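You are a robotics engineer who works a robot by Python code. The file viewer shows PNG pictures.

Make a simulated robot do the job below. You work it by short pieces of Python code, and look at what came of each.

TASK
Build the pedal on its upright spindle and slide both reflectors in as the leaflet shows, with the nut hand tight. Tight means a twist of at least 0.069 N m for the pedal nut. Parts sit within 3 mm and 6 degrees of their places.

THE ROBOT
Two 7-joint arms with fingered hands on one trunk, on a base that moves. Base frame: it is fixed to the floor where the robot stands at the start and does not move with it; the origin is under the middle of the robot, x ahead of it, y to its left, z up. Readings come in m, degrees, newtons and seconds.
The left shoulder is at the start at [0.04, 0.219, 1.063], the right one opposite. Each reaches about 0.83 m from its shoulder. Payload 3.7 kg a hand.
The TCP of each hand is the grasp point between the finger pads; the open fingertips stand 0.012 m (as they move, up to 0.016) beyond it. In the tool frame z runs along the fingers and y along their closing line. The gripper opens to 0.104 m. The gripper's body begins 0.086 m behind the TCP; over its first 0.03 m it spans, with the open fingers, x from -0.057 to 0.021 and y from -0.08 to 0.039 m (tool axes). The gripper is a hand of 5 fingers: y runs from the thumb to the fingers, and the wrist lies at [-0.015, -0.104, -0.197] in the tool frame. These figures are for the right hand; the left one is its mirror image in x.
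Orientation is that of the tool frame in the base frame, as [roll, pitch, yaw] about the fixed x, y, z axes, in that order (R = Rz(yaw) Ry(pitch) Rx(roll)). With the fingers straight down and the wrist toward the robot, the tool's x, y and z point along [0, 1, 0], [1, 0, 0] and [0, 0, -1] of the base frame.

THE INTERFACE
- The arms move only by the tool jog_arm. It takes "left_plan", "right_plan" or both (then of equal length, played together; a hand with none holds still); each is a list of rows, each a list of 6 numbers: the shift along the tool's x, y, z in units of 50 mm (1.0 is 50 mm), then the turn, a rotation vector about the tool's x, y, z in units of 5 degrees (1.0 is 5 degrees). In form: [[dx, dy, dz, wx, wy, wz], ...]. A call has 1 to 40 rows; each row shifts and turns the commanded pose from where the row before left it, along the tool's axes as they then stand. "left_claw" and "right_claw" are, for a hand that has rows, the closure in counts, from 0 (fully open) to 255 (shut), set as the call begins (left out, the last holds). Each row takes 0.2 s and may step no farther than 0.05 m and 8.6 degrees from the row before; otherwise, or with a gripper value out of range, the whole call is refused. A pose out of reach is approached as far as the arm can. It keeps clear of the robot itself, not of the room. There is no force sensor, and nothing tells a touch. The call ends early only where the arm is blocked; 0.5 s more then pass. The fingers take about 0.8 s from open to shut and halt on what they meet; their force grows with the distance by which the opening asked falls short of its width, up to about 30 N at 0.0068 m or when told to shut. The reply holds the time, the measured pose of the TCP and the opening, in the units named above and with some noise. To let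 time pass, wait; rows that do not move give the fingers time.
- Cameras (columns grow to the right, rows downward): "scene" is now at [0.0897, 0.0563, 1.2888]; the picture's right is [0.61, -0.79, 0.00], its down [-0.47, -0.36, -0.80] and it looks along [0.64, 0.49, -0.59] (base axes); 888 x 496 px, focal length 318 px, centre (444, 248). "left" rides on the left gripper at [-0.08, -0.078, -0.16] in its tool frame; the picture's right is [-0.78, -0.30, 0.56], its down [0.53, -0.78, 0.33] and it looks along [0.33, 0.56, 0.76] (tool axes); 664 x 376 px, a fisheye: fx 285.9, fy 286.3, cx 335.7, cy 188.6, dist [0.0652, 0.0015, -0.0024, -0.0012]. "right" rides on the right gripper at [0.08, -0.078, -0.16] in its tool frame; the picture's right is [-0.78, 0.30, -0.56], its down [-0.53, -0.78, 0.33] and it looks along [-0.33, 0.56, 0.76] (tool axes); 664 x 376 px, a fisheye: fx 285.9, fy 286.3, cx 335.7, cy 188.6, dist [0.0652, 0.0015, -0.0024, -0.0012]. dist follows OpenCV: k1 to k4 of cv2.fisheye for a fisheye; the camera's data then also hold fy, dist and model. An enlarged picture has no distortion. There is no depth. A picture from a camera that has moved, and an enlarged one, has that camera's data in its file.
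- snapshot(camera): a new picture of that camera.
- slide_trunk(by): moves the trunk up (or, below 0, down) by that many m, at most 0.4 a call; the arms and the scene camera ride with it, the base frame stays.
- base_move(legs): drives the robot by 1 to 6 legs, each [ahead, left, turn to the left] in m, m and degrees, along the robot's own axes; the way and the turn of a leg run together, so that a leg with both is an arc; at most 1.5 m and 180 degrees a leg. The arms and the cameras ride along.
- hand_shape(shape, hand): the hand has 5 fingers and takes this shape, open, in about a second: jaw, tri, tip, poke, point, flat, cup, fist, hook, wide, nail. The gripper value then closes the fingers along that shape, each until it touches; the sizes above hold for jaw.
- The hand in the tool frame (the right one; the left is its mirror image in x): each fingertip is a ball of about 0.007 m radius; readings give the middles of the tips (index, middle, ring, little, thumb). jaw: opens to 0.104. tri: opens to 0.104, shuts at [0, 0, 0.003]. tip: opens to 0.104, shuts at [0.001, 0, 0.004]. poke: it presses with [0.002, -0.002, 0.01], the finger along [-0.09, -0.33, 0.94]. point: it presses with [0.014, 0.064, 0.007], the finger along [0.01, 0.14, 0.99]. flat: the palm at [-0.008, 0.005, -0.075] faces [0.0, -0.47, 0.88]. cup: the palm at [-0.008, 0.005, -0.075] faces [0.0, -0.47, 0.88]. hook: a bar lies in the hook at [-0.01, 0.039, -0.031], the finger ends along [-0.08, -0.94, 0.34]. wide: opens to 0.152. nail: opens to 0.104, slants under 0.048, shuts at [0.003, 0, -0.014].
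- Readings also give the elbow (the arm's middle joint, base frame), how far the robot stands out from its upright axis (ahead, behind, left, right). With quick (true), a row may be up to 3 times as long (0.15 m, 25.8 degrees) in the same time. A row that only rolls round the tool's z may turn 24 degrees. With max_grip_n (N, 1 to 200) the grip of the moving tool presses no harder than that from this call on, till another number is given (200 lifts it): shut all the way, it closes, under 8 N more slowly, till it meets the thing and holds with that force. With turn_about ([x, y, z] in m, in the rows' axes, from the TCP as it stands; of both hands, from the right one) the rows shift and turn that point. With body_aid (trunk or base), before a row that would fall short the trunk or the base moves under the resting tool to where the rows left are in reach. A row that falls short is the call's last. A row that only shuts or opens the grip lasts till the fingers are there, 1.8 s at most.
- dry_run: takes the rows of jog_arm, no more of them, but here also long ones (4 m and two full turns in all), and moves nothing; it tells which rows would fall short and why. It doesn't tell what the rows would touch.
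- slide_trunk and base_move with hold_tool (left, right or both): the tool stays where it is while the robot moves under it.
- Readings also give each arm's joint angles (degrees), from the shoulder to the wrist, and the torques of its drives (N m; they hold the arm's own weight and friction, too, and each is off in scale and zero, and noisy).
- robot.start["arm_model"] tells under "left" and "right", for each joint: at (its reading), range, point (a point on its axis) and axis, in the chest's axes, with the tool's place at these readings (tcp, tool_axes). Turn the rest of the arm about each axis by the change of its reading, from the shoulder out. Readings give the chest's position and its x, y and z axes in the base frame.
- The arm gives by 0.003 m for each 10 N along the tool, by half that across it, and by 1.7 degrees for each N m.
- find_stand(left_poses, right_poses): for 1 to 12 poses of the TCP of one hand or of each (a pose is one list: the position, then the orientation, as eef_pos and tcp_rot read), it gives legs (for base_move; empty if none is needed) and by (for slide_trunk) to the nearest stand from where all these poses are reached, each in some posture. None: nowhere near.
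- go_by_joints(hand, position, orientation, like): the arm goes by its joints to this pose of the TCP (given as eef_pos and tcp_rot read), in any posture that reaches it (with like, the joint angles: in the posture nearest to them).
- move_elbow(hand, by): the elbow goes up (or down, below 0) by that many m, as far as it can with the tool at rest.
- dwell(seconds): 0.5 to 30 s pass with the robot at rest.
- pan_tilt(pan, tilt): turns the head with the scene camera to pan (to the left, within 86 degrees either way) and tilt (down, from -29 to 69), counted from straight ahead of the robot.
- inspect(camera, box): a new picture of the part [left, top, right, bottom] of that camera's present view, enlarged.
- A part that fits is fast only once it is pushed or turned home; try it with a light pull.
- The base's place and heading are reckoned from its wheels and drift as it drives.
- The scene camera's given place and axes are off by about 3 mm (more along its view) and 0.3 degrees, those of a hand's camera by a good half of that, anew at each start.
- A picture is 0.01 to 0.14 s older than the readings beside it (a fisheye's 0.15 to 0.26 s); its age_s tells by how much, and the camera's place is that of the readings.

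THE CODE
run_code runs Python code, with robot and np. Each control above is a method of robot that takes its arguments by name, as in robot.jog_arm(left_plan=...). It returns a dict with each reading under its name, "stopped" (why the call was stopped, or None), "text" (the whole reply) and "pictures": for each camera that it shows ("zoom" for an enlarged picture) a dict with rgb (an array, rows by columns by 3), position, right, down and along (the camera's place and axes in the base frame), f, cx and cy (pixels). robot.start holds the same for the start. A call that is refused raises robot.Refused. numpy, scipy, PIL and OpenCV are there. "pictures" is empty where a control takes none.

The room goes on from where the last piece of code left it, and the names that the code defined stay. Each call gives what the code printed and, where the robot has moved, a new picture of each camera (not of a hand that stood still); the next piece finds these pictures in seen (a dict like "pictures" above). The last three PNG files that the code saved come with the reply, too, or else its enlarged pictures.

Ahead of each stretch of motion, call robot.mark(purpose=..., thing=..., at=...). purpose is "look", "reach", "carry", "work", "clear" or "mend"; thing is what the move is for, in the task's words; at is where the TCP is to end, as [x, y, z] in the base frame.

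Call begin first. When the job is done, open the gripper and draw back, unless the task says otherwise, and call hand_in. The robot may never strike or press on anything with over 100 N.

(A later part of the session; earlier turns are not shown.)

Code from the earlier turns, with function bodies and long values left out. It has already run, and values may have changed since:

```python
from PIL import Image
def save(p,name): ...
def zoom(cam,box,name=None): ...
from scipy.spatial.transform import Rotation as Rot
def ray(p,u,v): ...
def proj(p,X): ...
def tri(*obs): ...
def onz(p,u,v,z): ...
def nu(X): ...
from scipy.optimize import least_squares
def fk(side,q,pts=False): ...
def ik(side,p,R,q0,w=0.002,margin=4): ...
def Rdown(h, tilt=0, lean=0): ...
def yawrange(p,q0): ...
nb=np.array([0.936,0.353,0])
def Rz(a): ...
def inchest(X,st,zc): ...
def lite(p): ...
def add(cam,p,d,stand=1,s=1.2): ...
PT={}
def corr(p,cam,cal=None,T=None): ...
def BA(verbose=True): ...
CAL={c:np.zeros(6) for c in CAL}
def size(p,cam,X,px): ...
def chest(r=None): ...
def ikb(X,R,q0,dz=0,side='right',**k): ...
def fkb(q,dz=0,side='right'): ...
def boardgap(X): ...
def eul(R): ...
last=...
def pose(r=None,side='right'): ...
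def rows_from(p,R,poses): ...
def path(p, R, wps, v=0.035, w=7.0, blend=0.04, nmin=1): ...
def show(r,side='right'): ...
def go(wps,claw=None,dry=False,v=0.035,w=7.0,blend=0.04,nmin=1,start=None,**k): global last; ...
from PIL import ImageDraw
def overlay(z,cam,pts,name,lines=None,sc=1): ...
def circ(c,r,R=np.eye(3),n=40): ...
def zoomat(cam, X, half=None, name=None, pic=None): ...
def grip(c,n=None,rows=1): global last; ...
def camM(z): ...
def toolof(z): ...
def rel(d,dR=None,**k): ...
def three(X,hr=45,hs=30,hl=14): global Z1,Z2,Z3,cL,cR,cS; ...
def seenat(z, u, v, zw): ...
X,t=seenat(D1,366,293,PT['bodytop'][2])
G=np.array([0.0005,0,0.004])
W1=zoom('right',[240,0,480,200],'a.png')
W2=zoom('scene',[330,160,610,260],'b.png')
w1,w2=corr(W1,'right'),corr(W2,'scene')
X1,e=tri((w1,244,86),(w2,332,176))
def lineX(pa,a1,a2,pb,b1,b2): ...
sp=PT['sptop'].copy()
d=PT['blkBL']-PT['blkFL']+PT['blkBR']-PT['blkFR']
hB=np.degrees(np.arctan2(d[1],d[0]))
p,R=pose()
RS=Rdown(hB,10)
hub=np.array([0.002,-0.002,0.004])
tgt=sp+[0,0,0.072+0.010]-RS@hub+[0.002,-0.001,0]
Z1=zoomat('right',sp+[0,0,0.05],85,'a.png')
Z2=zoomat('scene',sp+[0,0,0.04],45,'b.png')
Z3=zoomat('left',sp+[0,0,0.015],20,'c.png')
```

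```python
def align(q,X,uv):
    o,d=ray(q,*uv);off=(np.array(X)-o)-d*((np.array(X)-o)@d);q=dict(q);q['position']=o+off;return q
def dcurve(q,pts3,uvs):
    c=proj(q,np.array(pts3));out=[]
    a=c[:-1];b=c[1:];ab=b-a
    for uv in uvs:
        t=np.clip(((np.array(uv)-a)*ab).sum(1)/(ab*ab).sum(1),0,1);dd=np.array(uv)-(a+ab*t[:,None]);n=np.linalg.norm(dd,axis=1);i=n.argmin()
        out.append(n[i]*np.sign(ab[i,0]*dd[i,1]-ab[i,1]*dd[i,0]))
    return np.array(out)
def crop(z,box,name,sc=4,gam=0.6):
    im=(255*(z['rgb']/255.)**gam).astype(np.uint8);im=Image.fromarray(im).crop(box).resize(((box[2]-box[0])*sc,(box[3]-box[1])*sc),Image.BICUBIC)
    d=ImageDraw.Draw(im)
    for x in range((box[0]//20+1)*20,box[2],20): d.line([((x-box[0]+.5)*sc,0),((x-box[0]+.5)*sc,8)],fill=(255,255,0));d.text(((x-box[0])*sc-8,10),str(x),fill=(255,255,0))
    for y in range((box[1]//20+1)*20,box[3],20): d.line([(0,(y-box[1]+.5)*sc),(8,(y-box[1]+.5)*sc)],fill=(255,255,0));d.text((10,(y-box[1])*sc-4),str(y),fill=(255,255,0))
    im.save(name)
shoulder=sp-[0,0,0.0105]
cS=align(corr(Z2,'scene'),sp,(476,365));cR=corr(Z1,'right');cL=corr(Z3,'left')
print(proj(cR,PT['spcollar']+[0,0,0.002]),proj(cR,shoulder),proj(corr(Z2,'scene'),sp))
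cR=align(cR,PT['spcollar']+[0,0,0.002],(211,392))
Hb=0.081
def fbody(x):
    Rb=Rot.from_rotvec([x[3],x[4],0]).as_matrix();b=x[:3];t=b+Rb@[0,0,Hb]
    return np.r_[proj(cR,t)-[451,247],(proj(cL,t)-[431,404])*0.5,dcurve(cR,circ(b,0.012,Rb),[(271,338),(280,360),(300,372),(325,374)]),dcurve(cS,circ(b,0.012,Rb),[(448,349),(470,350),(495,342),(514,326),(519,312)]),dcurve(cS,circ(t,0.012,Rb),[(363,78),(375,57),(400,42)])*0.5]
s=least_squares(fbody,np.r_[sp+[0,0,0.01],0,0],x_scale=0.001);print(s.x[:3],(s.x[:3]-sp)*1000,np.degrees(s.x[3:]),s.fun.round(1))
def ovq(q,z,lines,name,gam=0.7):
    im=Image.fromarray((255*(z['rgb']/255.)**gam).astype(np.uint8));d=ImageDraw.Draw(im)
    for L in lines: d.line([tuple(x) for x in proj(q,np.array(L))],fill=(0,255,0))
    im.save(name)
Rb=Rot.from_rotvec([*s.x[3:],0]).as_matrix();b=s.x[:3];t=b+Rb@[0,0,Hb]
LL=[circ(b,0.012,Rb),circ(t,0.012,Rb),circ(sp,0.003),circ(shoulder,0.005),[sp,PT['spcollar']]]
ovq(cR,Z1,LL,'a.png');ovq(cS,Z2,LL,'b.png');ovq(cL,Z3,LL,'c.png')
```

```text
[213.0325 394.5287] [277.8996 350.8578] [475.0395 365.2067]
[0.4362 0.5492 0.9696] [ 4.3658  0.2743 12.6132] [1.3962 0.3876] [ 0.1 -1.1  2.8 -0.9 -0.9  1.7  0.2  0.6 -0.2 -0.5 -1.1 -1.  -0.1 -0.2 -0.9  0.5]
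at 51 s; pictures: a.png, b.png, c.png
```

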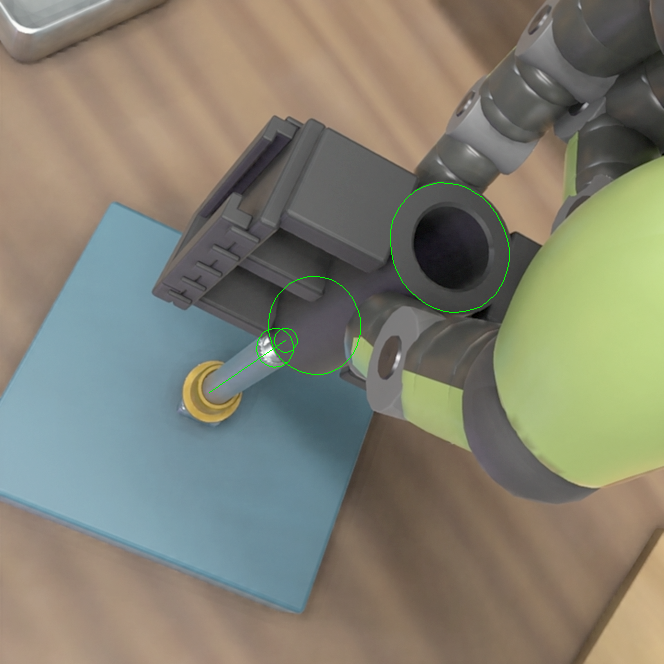

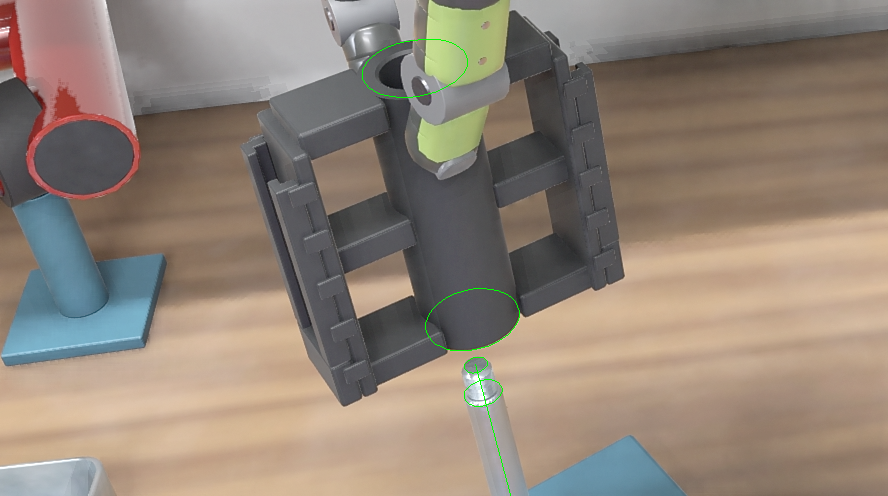

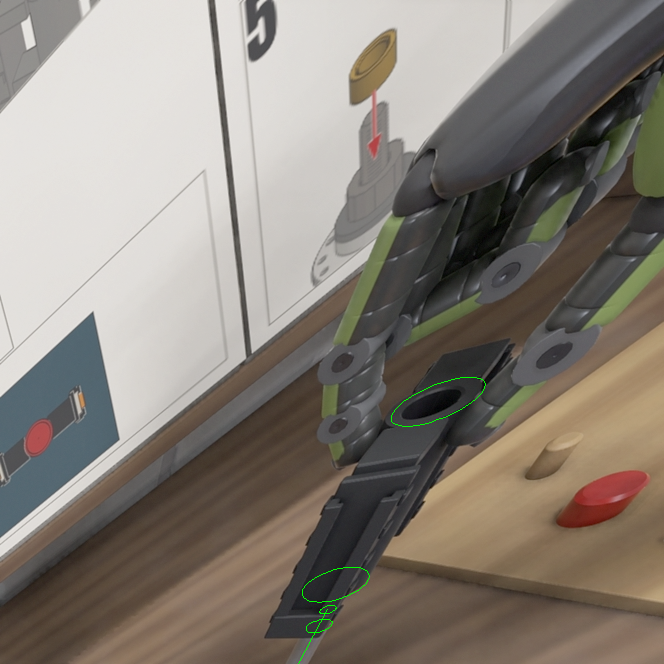

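```python
def moveobj(Xfrom,Xto,rotvec=(0,0,0)):
    # pose of the TCP that takes the held point Xfrom to Xto, turning by rotvec (deg, base axes) about it
    p,R=pose();dR=Rot.from_rotvec(np.radians(rotvec)).as_matrix();return np.array(Xto)+dR@(p-np.array(Xfrom)),dR@R
p1,R1=moveobj(b,sp+[0,0,0.006],(-1.1,-0.4,0))
go([(p1,R1),(p1-[0,0,0.026],R1)],v=0.006,blend=0.003)
Z1=zoomat('right',sp+[0,0,0.01],85,'a.png')
Z2=zoomat('scene',sp+[0,0,0.0],50,'b.png')
Z3=zoomat('left',sp+[0,0,-0.03],24,'c.png')
```

```text
t 52.3 stop None pos [0.4337, 0.5505, 1.0107] rot [-179.4, -9.0, 139.3] w 0.0184 q [93.5, 20.1, -66.8, 101.1, 72.7, -85.4, 56.1] tips [0.0001, 0.0153, 0.0042] [0.0013, -0.0192, 0.0024] chest [0.0228, 0.3296, 1.0601]
err mm [-0.4108 -0.965  -1.2692] deg [0.1652 0.0801 0.0945]
at 52 s; pictures: scene, right, a.png, b.png, c.png
```

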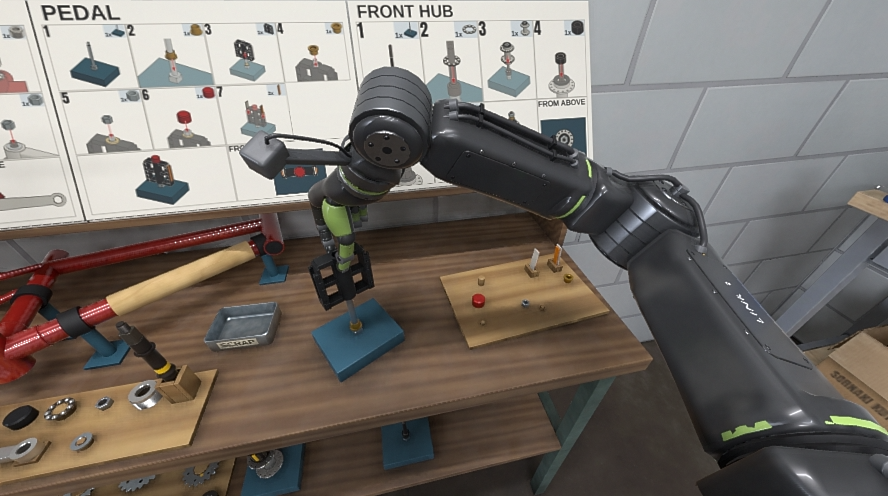

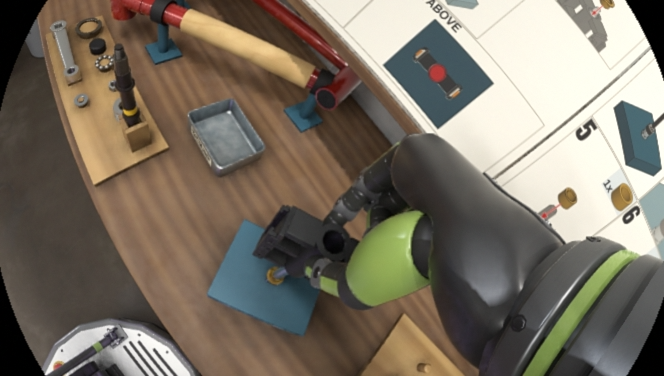

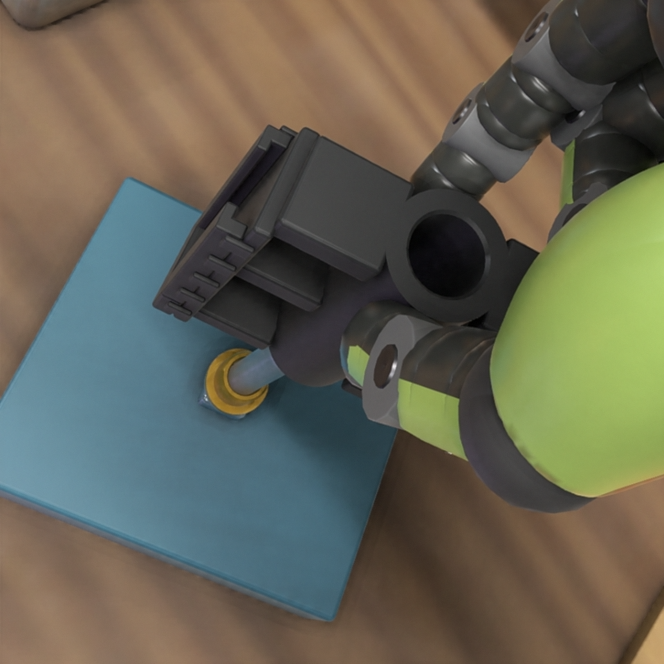

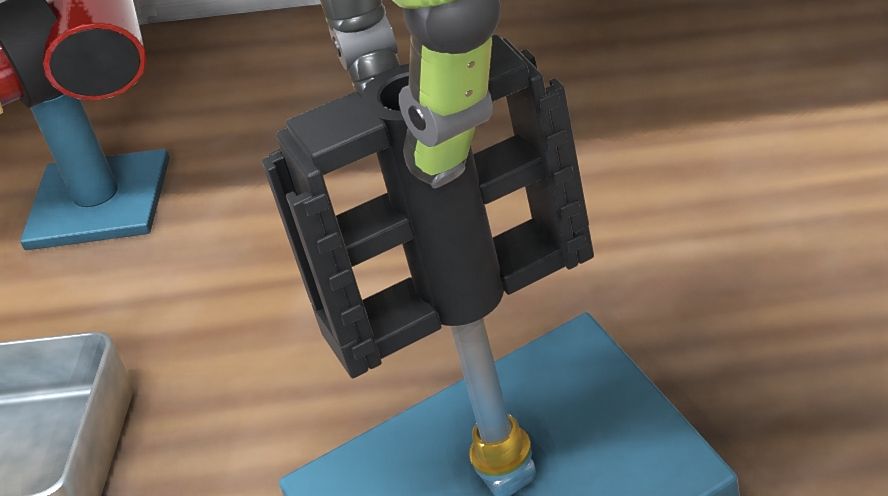

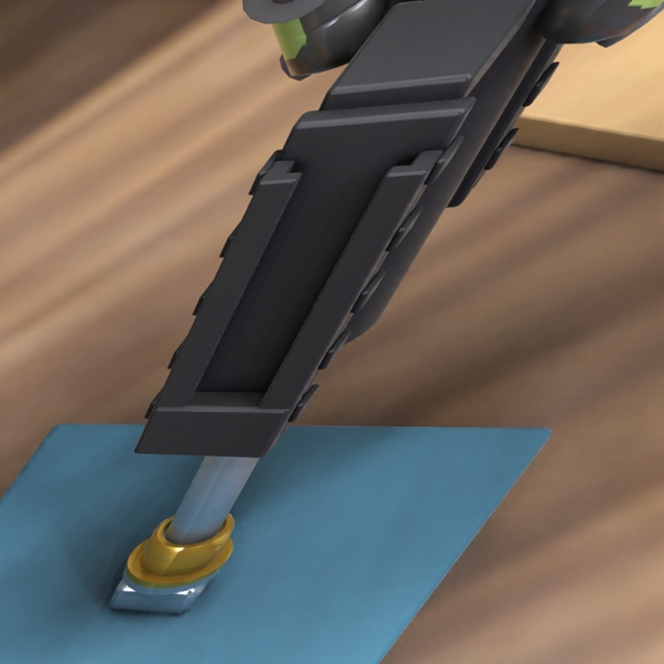

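```python
p,R=pose()
go([(p+[0,0.0003,-0.055],R)],v=0.014)
col=PT['spcollar'].copy()
Z1=zoomat('right',col+[0,0,0.055],70,'a.png')
Z2=zoomat('scene',col+[0,0,0.02],30,'b.png')
Z3=zoomat('left',col+[0,0,0.03],24,'c.png')
```

```text
t 53.8 stop None pos [0.433, 0.551, 0.9549] rot [-179.4, -8.9, 139.4] w 0.0184 q [87.3, 21.7, -70.1, 105.1, 66.6, -81.6, 58.0] tips [0.0001, 0.0153, 0.0042] [0.0013, -0.0192, 0.0024] chest [0.0228, 0.3296, 1.0601]
err mm [-0.7  0.2 -0.8] deg [-0.0156  0.101   0.0977]
at 54 s; pictures: scene, right, a.png, b.png, c.png
```

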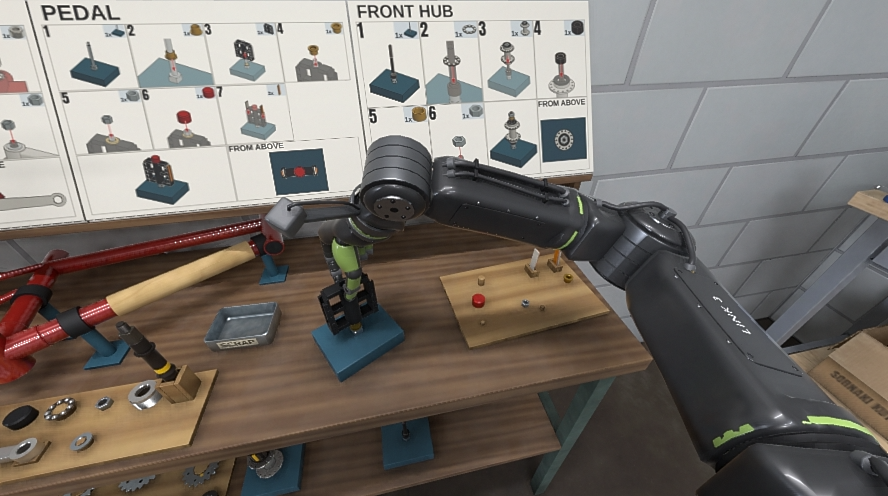

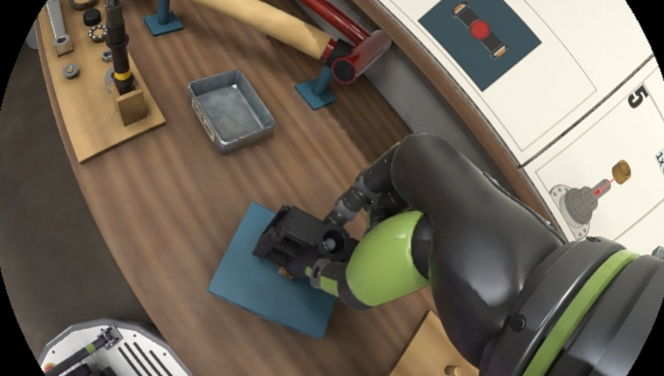

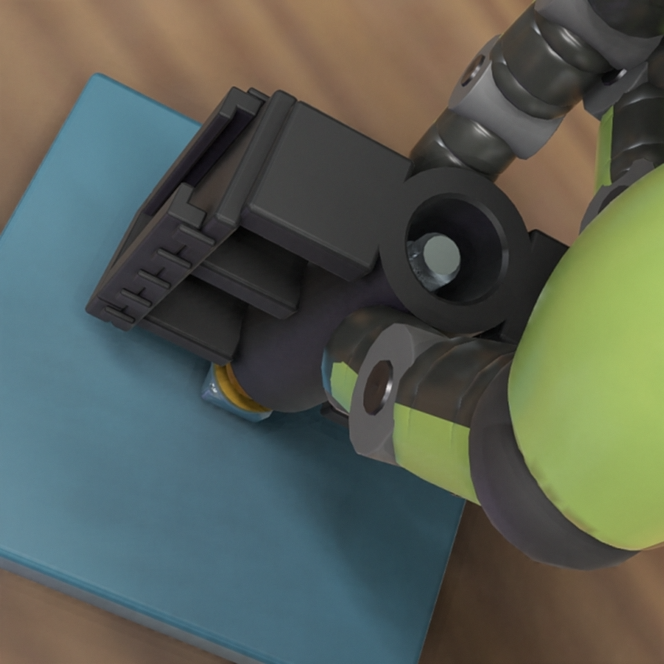

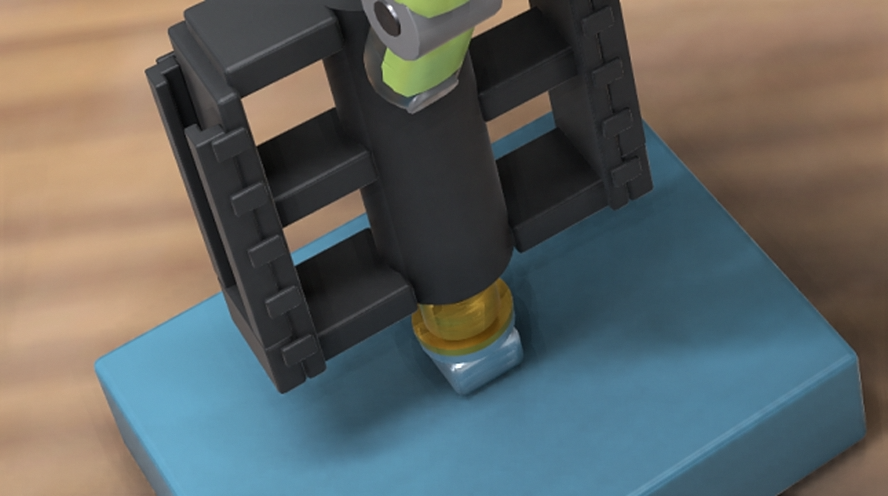

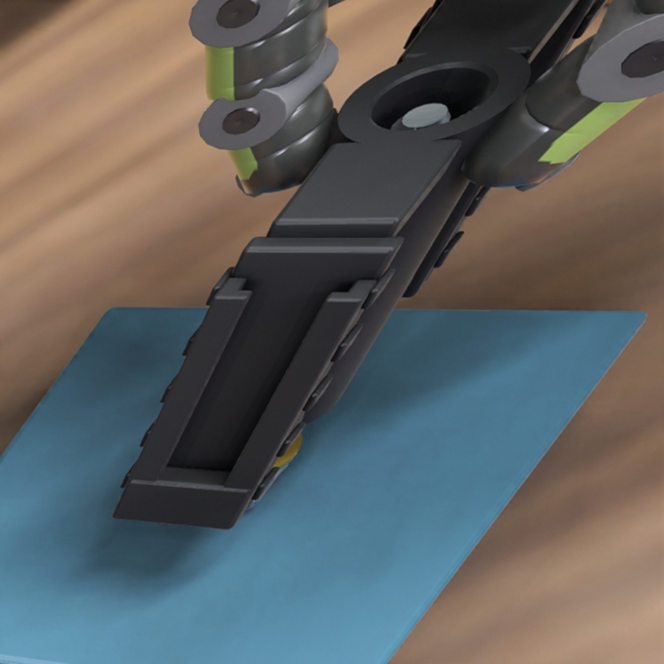

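```python
fl=col+[0,0,0.002]
cR=align(corr(Z1,'right'),sp,(440,254));cL=align(corr(Z3,'left'),sp,(426,115));cS=corr(Z2,'scene')
print(proj(corr(Z1,'right'),sp),proj(corr(Z3,'left'),sp),proj(cS,fl),proj(cS,PT['blkBL']),proj(cS,PT['blkFR']))
sf=least_squares(lambda x:dcurve(cS,circ([*x,fl[2]],0.0103),[(413,322),(428,341),(450,346),(480,340),(505,323),(513,298)]),fl[:2],x_scale=.001);print('flange',(sf.x-fl[:2])*1000,sf.fun)
def fbody(x):
    Rb=Rot.from_rotvec([x[3],x[4],0]).as_matrix();b=x[:3];t=b+Rb@[0,0,Hb]
    return np.r_[proj(cR,t)-[455,250],(proj(cL,t)-[435,101]),dcurve(cR,circ(b,0.012,Rb),[(231,366),(245,393),(270,410),(295,412),(320,404)]),dcurve(cS,circ(b,0.012,Rb),[(419,303),(445,305),(475,296),(500,278),(513,252)])]
s=least_squares(fbody,np.r_[col+[0,0,0.018],0,0],x_scale=0.001);print(s.x[:3],(s.x[:3]-col)*1000,np.degrees(s.x[3:]),s.fun.round(1))
Rb=Rot.from_rotvec([*s.x[3:],0]).as_matrix();b=s.x[:3];t=b+Rb@[0,0,Hb];print('top',(t-sp)*1000)
LL=[circ(b,0.012,Rb),circ(t,0.012,Rb),circ(sp,0.003),circ(fl,0.0103)]
ovq(cR,Z1,LL,'a.png');ovq(cS,Z2,LL,'b.png')
```

```text
[438.0767 255.9284] [427.3504 119.474 ] [463.2331 310.2971] [ 96.7249 363.5231] [855.3702 355.8699]
flange [1.4864 0.6589] [-1.605   0.1352 -0.0172  0.1208  0.8921 -2.3061]
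[0.4331 0.5487 0.8794] [ 1.2961 -0.3634 17.2723] [-0.0101 -0.5306] [-2.1 -1.  -0.2 -3.5 -0.4  0.2  1.1  1.   3.   1.1 -0.1 -1.6 -2.1 -2.8]
top [ 0.5223 -0.2374  3.3794]
at 54 s; pictures: a.png, b.png
```

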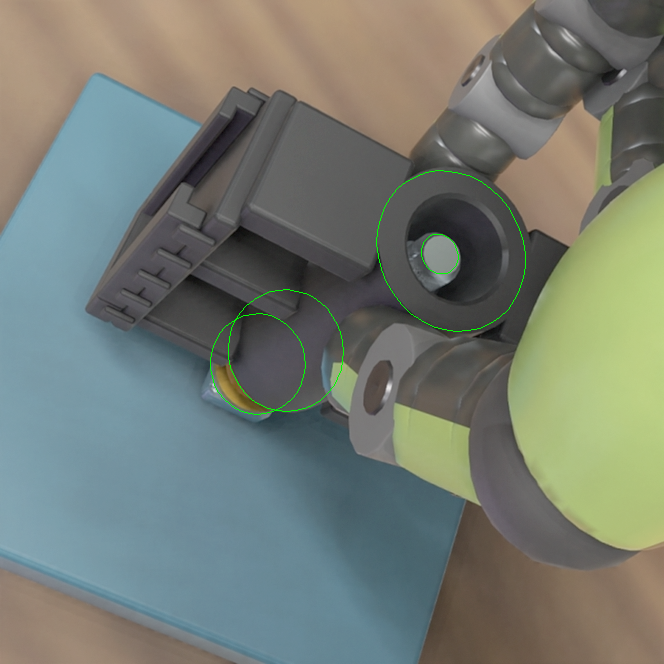

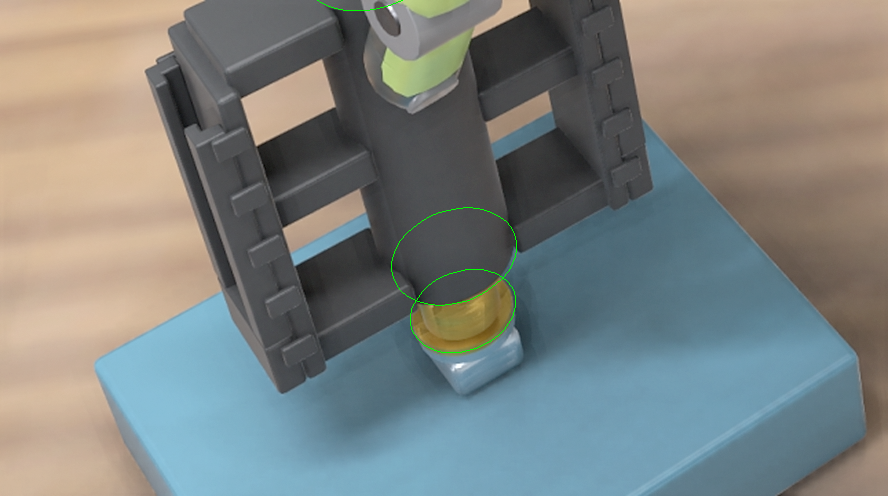

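```python
p,R=pose()
go([(p+[-0.0007,0.0003,-0.004],R),(p+[-0.0007,0.0003,-0.0150],R)],v=0.004,blend=0.001)
Z1=zoomat('right',col+[0,0,0.06],60,'a.png')
Z2=zoomat('scene',col+[0,0,0.02],30,'b.png')
Z3=zoomat('left',col+[0,0,0.03],24,'c.png')
```

```text
t 55.3 stop None pos [0.4329, 0.5513, 0.9403] rot [-179.4, -9.0, 139.2] w 0.0184 q [85.7, 22.0, -71.0, 105.8, 64.9, -80.6, 58.4] tips [0.0001, 0.0153, 0.0042] [0.0001, -0.0196, 0.0023] chest [0.0228, 0.3296, 1.0601]
err mm [0.6 0.  0.4] deg [ 0.0311 -0.1021 -0.1965]
at 55 s; pictures: scene, right, a.png, b.png, c.png
```

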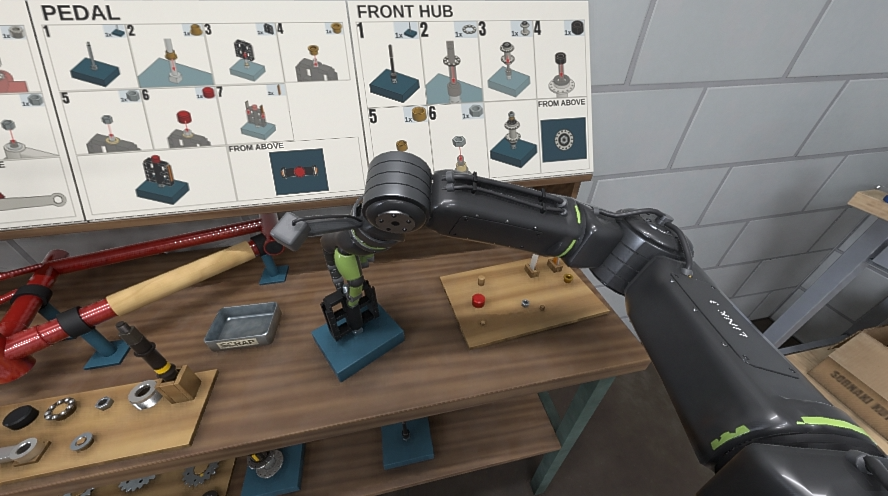

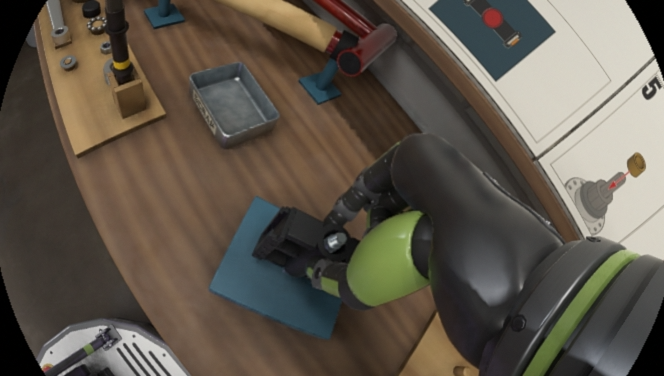

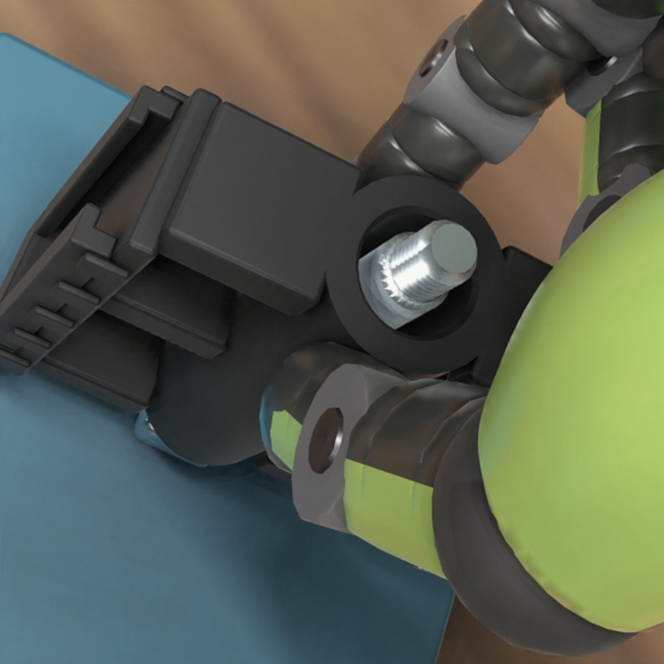

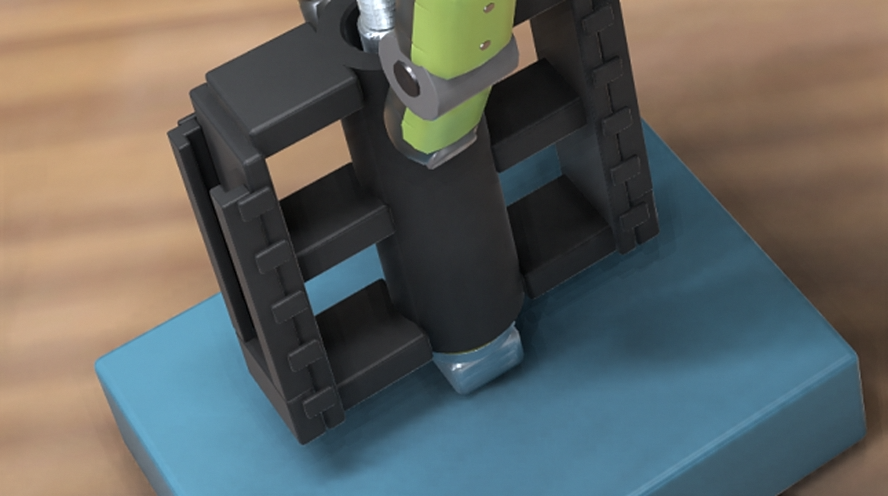

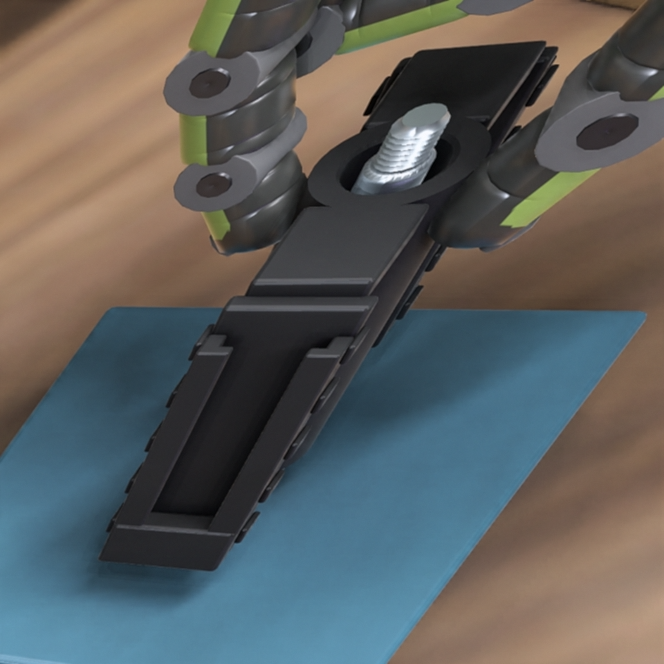

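```python
cR=align(corr(Z1,'right'),sp,(453,249));cL=corr(Z3,'left');cS=corr(Z2,'scene')
zt=0.9455
def hd(a,b): d=b-a;return np.degrees(np.arctan2(d[1],d[0]))
print('R bar',hd(onz(cR,313,298,zt),onz(cR,165,232,zt))-90, hd(onz(cR,358,165,zt),onz(cR,225,103,zt))-90)
print('S bottom',hd(onz(cS,658,236,0.8645),onz(cS,304,444,0.8645))-90, np.linalg.norm(onz(cS,658,236,0.8645)-onz(cS,304,444,0.8645)))
print('L',hd(onz(cL,480,45,zt)*.5+onz(cL,480,45,zt)*.5,onz(cL,315,283,zt))-90,hB)
print('top',tri((cR,416,274),(align(cL,sp,(424,115)),400,161)))
```

```text
R bar 51.762834178516556 52.1297717597277
S bottom 49.75378003655027 0.07769027488265805
L 51.16562138164676 49.70932433423476
top (array([0.432 , 0.5486, 0.9462]), array([0.0185, 0.0185]))
at 55 s; pictures: none, as the robot has not moved
```

```python
p,R=pose()
robot.mark(purpose='clear',thing='pedal body',at=(p+[0,0,0.04]).round(4).tolist())
grip(150,rows=2)
RB=Rdown(-45,14)
gB=PT['bushB_top']-[0,0,0.001];print(gB)
hov=gB-RB@G+[0,0,0.022]
wps=[(p+[0.002,-0.003,0.05],R),(np.array([0.55,0.27,0.97]),Rdown(-10,13)),(hov+[-0.025,-0.006,0.04],RB),(hov,RB)]
go(wps+[(gB-RB@G,RB)],dry=True)
robot.mark(purpose='reach',thing='upper bushing',at=(gB-RB@G).round(4).tolist())
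go(wps,claw=165,v=0.035,blend=0.03)
D1=zoomat('right',PT['bushB_top']+[0,0,0.008],55)
overlay(D1,'right',{},'a.png',lines=[circ(PT['bushB_top'],0.01025)])
Z2=zoomat('scene',sp-[0,0,0.045],45,'b.png')
```

```text
t 56.8 stop None pos [0.4328, 0.55, 0.9409] rot [-179.4, -8.9, 139.3] w 0.0419 q [85.8, 21.9, -70.9, 105.8, 65.0, -80.6, 58.4] tips [0.0, 0.0288, 0.0041] [0.0001, -0.0296, 0.0031] chest [0.0227, 0.3295, 1.0601]
[0.6372 0.1774 0.8398]
every row is in reach
right fingertips at the last pose, as now bent (base frame): [[0.657, 0.158, 0.838], [0.621, 0.166, 0.886], [0.605, 0.156, 0.89], [0.595, 0.148, 0.893], [0.615, 0.199, 0.839]]
t 61.5 stop None pos [0.6354, 0.1782, 0.8642] rot [-179.6, -13.9, 45.0] w 0.0334 q [74.2, 64.9, -72.2, 110.9, 45.9, -97.7, 113.1] tips [0.0007, 0.0261, 0.004] [-0.0009, -0.0263, 0.0026] chest [0.0226, 0.3268, 1.0618]
err mm [-0.7977  1.8098 -1.3221] deg [-0.4     0.1    -0.0003]
at 62 s; pictures: scene, right, a.png, b.png
```

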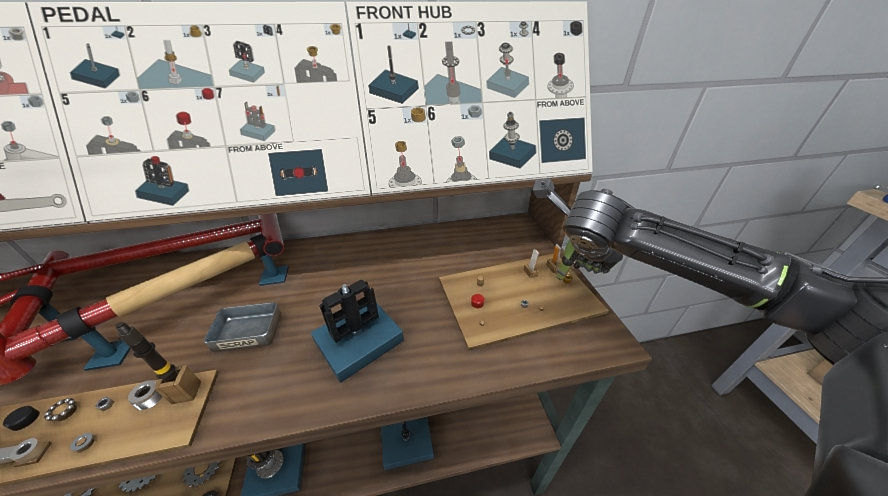

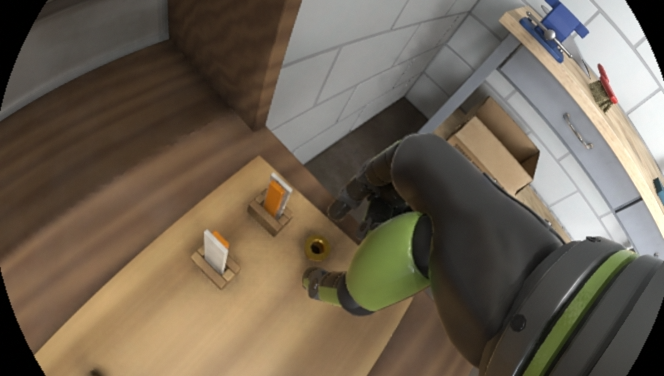

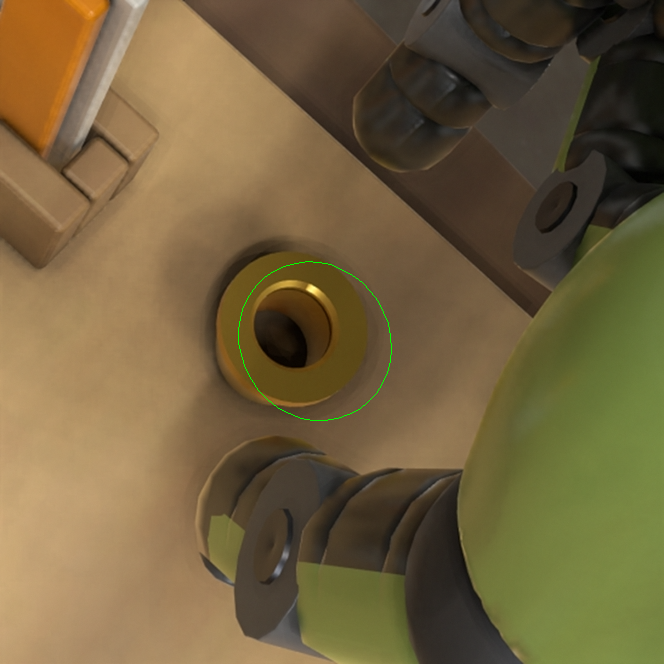

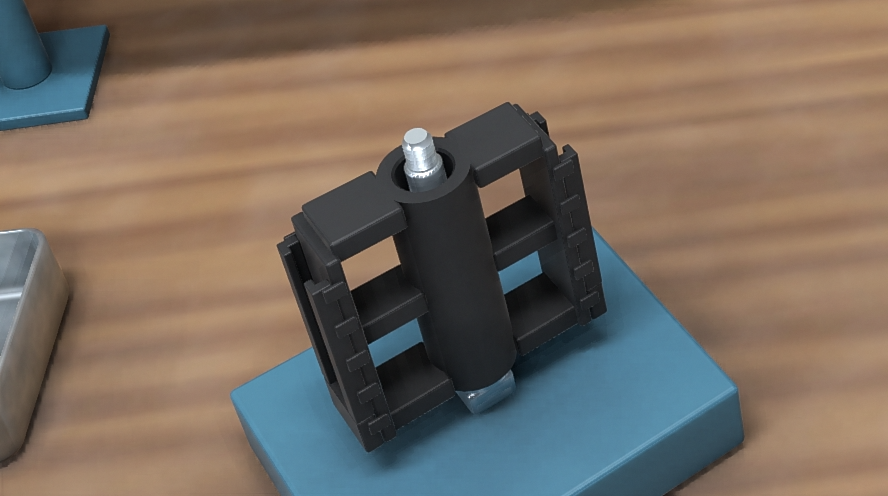

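```python
F1=zoom('right',[180,160,340,300],'c.png')
X,t=seenat(D1,294,324,PT['bushB_top'][2]);print(X,t)
gB=X-[0,0,0.0015]
G=np.array([0.0005,-0.001,0.004])
go([(gB-RB@G+[0,0,0.008],RB),(gB-RB@G,RB)],v=0.008,blend=0.004)
D1=zoomat('right',X,50)
pt,Rt=toolof(D1)
overlay(D1,'right',{},'a.png',lines=[[pt+Rt@np.array(last['right_fingertips'][i]) for i in (0,4)]])
Z2=zoomat('scene',X,30,'b.png')
```

```text
[0.6381 0.1793 0.8409] [-0.003   0.0013  0.0232]
t 62.6 stop None pos [0.6389, 0.1786, 0.8416] rot [-180.0, -14.1, 45.1] w 0.0334 q [71.6, 65.0, -73.2, 110.4, 43.5, -95.0, 114.5] tips [0.0007, 0.0261, 0.004] [-0.0009, -0.0263, 0.0026] chest [0.0226, 0.3268, 1.0618]
err mm [ 1.1143  1.0353 -1.5812] deg [-0.0243 -0.1     0.097 ]
at 63 s; pictures: scene, right, c.png, a.png, b.png
```

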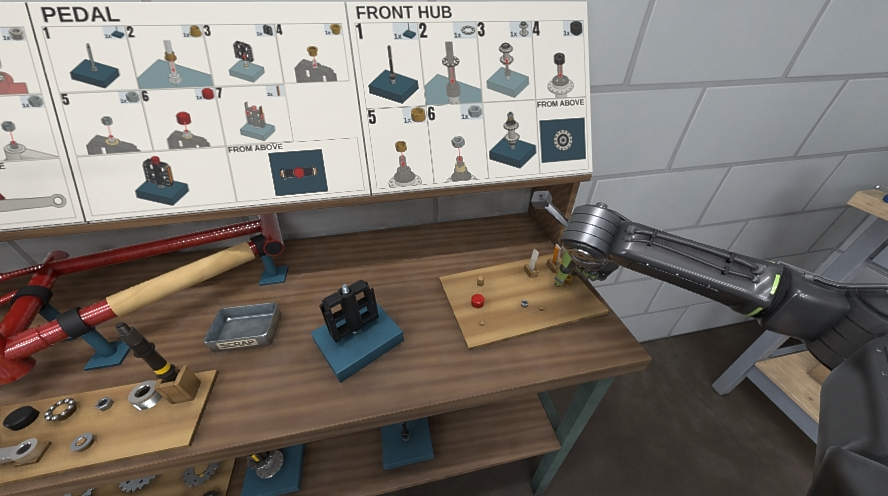

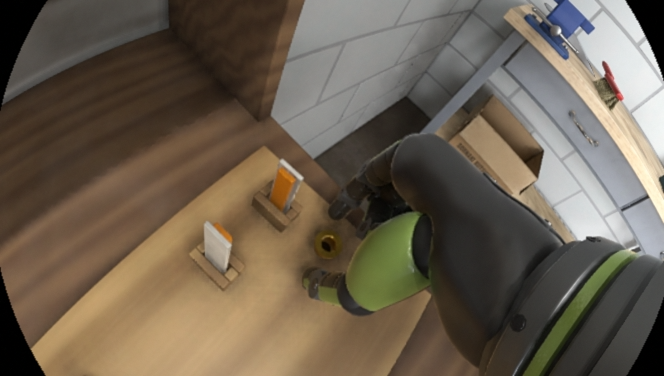

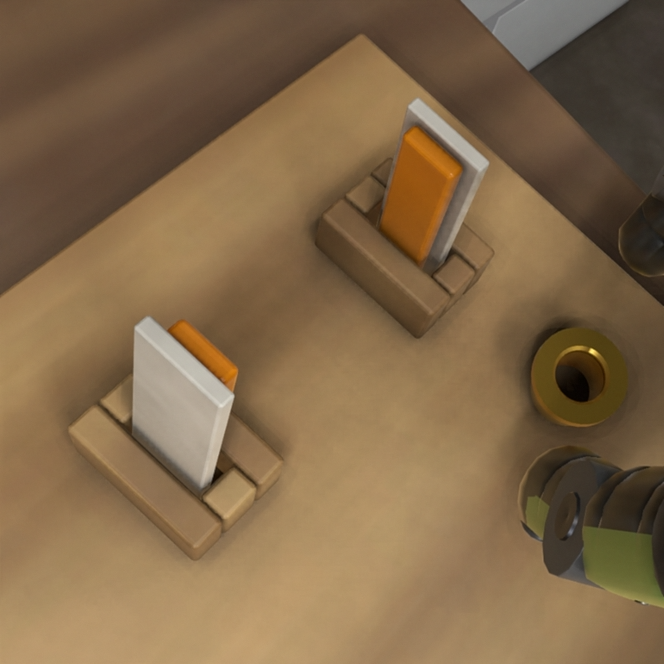

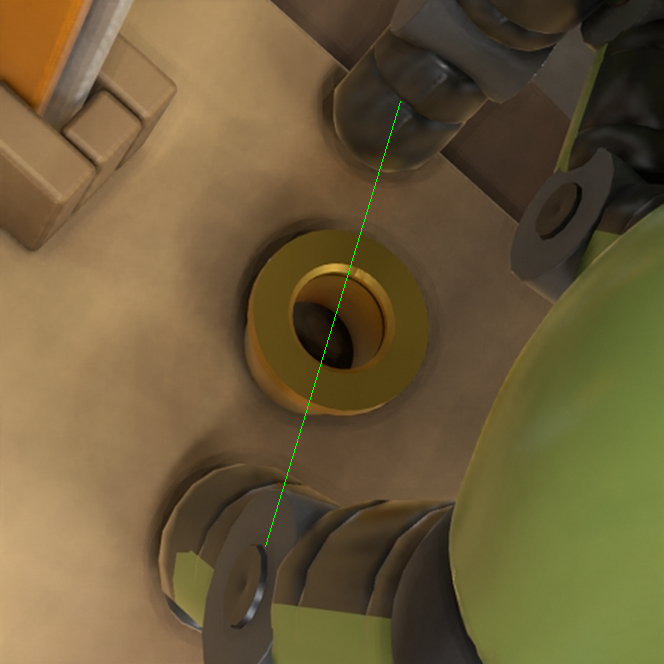

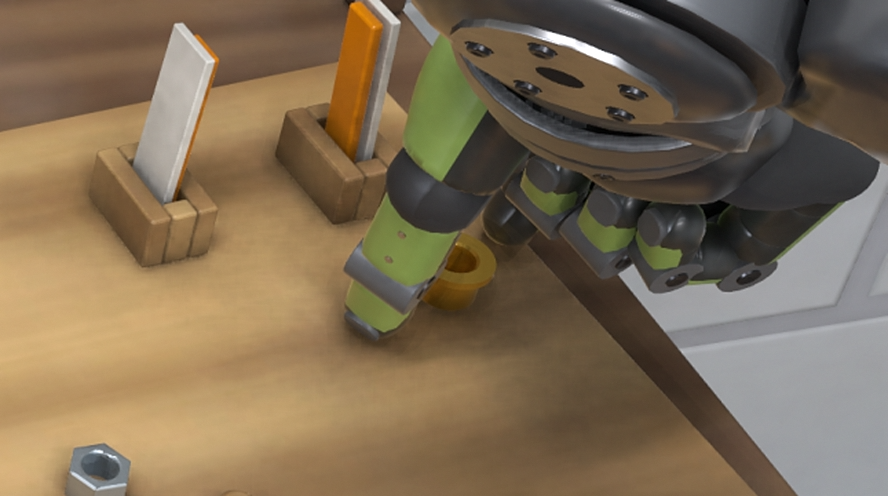

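```python
cR,cS=corr(D1,'right'),corr(Z2,'scene')
Xb,e=tri((cR,343,320),(cS,460,259));Xi,e2=tri((cR,392,113),(cS,509,219));print(Xb,e,Xi,e2,(Xi-Xb)*1000)
pt,Rt=toolof(D1);print(Rt.T@(Xb-pt),Rt.T@(Xi-pt),pt,pose()[0])
print(size(D1,'right',Xb,181))
```

```text
[0.6389 0.1761 0.8382] [0.8753 0.8753] [0.6591 0.1599 0.8362] [0.1278 0.1278] [ 20.1667 -16.1892  -1.9822]
[-0.0024  0.0002  0.0043] [-0.0001  0.0259  0.0069] [0.6396 0.1771 0.843 ] [0.6389 0.1786 0.8416]
19.29520006846683
at 63 s; pictures: none, as the robot has not moved
```

```python
last=robot.jog_arm(right_plan=[[-0.028,0,-0.006,0,0,0]]);show(last)
grip(255,6)
Dg=zoomat('right',X,45,'a.png')
Z2=zoomat('scene',X,30,'b.png')
```

```text
t 63.0 stop None pos [0.6373, 0.1764, 0.8428] rot [-180.0, -14.2, 45.1] w 0.0334 q [71.6, 65.2, -73.1, 110.7, 43.6, -95.0, 114.6] tips [0.0007, 0.0261, 0.004] [-0.0009, -0.0263, 0.0026] chest [0.0226, 0.3267, 1.0618]
t 64.5 stop None pos [0.6374, 0.1763, 0.8428] rot [-180.0, -14.1, 45.1] w 0.0099 q [71.6, 65.2, -73.1, 110.7, 43.6, -95.0, 114.5] tips [0.0022, 0.005, 0.0017] [0.0, -0.0085, 0.0018] chest [0.0226, 0.3268, 1.0618]
at 65 s; pictures: scene, right, a.png, b.png
```

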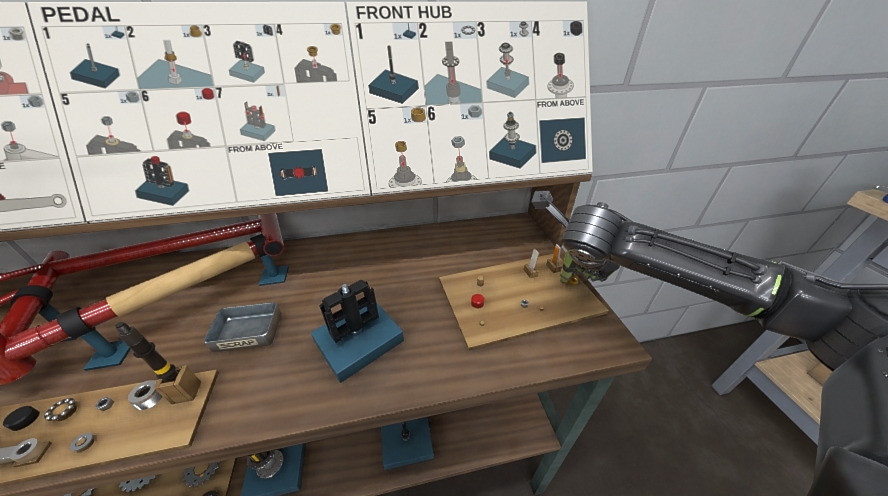

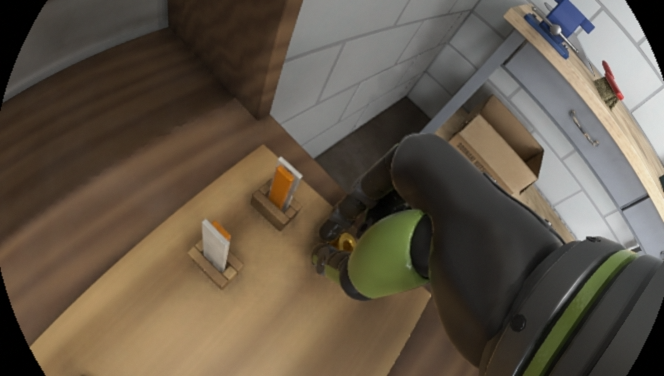

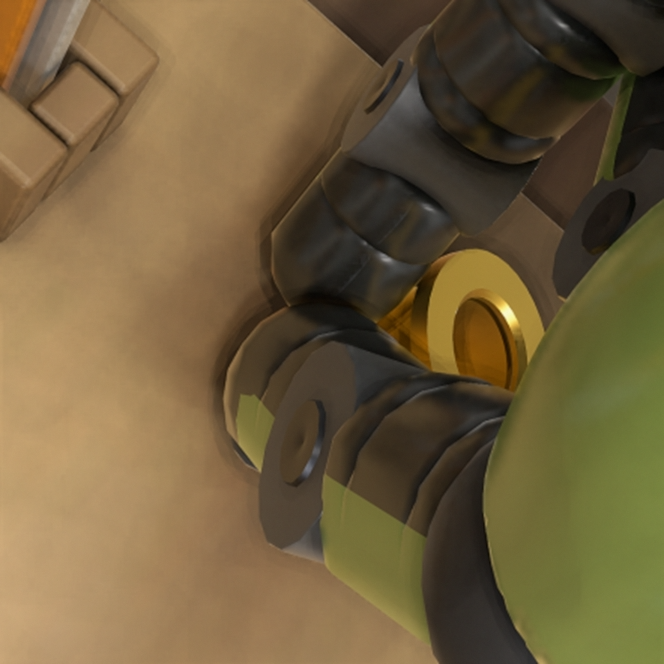

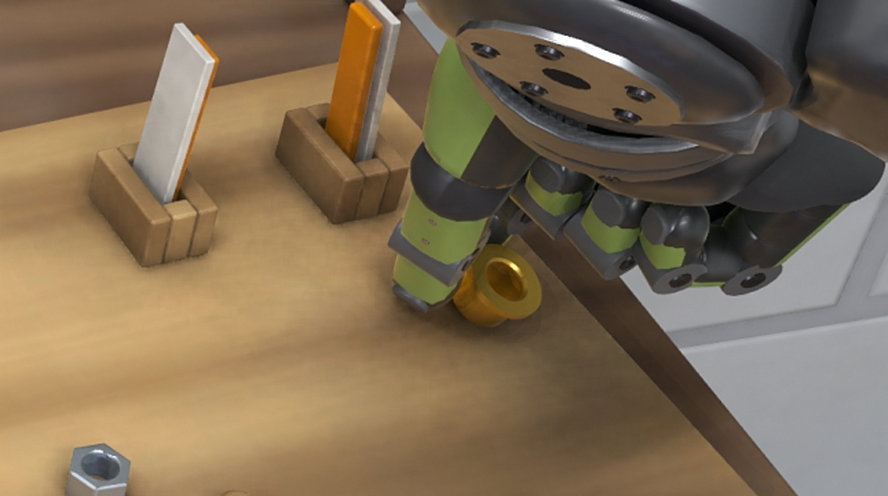

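```python
Dg=zoom('right',[320,215,376,271],'a.png')
Z2=zoom('scene',[560,268,592,290],'b.png')
print(Dg['f'],Z2['f'])
```

```text
2477.0 5089.8
at 65 s; pictures: a.png, b.png
```

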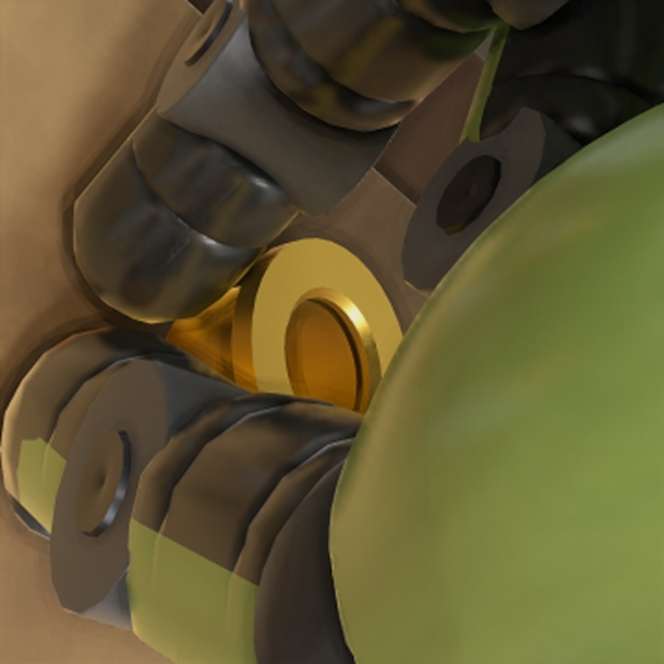

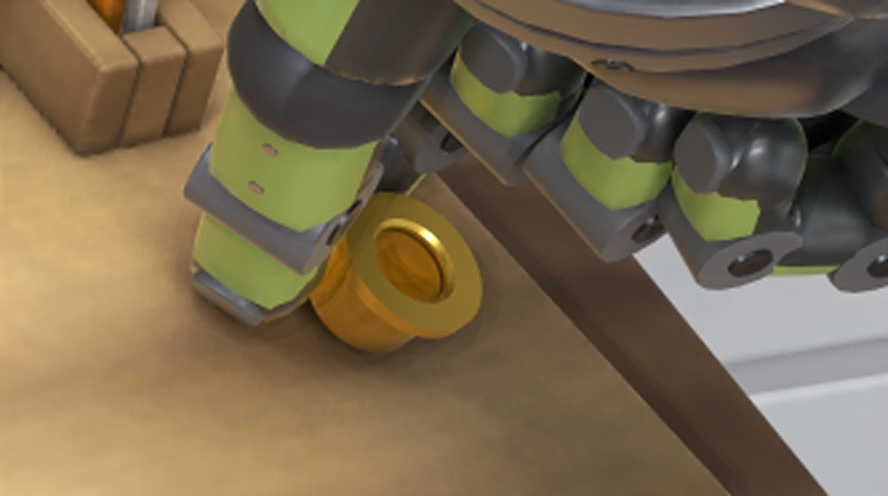

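```python
cR,cS=corr(Dg,'right'),corr(Z2,'scene')
def fb(x):
    Rb=Rot.from_rotvec([x[3],x[4],0]).as_matrix();c=x[:3]
    return np.r_[dcurve(cR,circ(c,x[5],Rb),[(251,340),(257,295),(280,252),(313,238),(350,252),(385,293),(402,333),(257,388)]),
      dcurve(cS,circ(c,x[5],Rb),[(346,235),(358,203),(385,192),(420,201),(462,238),(482,288),(470,322),(440,333),(400,320),(362,283)])*0.5,proj(cS,c)-[414,260]]
s=least_squares(fb,np.r_[0.632,0.166,0.84,0.4,-0.3,0.01],x_scale=[.001]*3+[.05,.05,.001]);Rb=Rot.from_rotvec([*s.x[3:5],0]).as_matrix();c=s.x[:3]
print(c,s.x[5],'axis',Rb[:,2],np.degrees(np.arccos(Rb[2,2])),s.fun.round(1));print('bottom',c-0.013*Rb[:,2],'old',Xb)
LL=[circ(c,s.x[5],Rb),circ(c-0.013*Rb[:,2],0.007,Rb),circ([Xb[0],Xb[1],0.826],0.005),circ([Xb[0],Xb[1],0.830],0.005)]
ovq(cR,Dg,LL,'a.png',1);ovq(cS,Z2,LL,'b.png',1)
pt,Rt=toolof(Dg);print(Rt.T@(c-pt),Rt.T@Rb[:,2])
```

```text
[0.6308 0.1661 0.8404] 0.009811873430881173 axis [-0.2358 -0.4002  0.8856] 27.675345348080757 [ 0.6 -0.6  0.  -0.3 -1.3 -1.3 -1.3  1.2 -0.3 -0.8  0.5  1.6  2.7  3.2  1.6  0.2  0.1  0.3 -3.2  2.2]
bottom [0.6339 0.1713 0.8289] old [0.6389 0.1761 0.8382]
[-0.0138  0.0025 -0.0006] [-0.2196  0.1145 -0.9688]
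at 65 s; pictures: a.png, b.png
```

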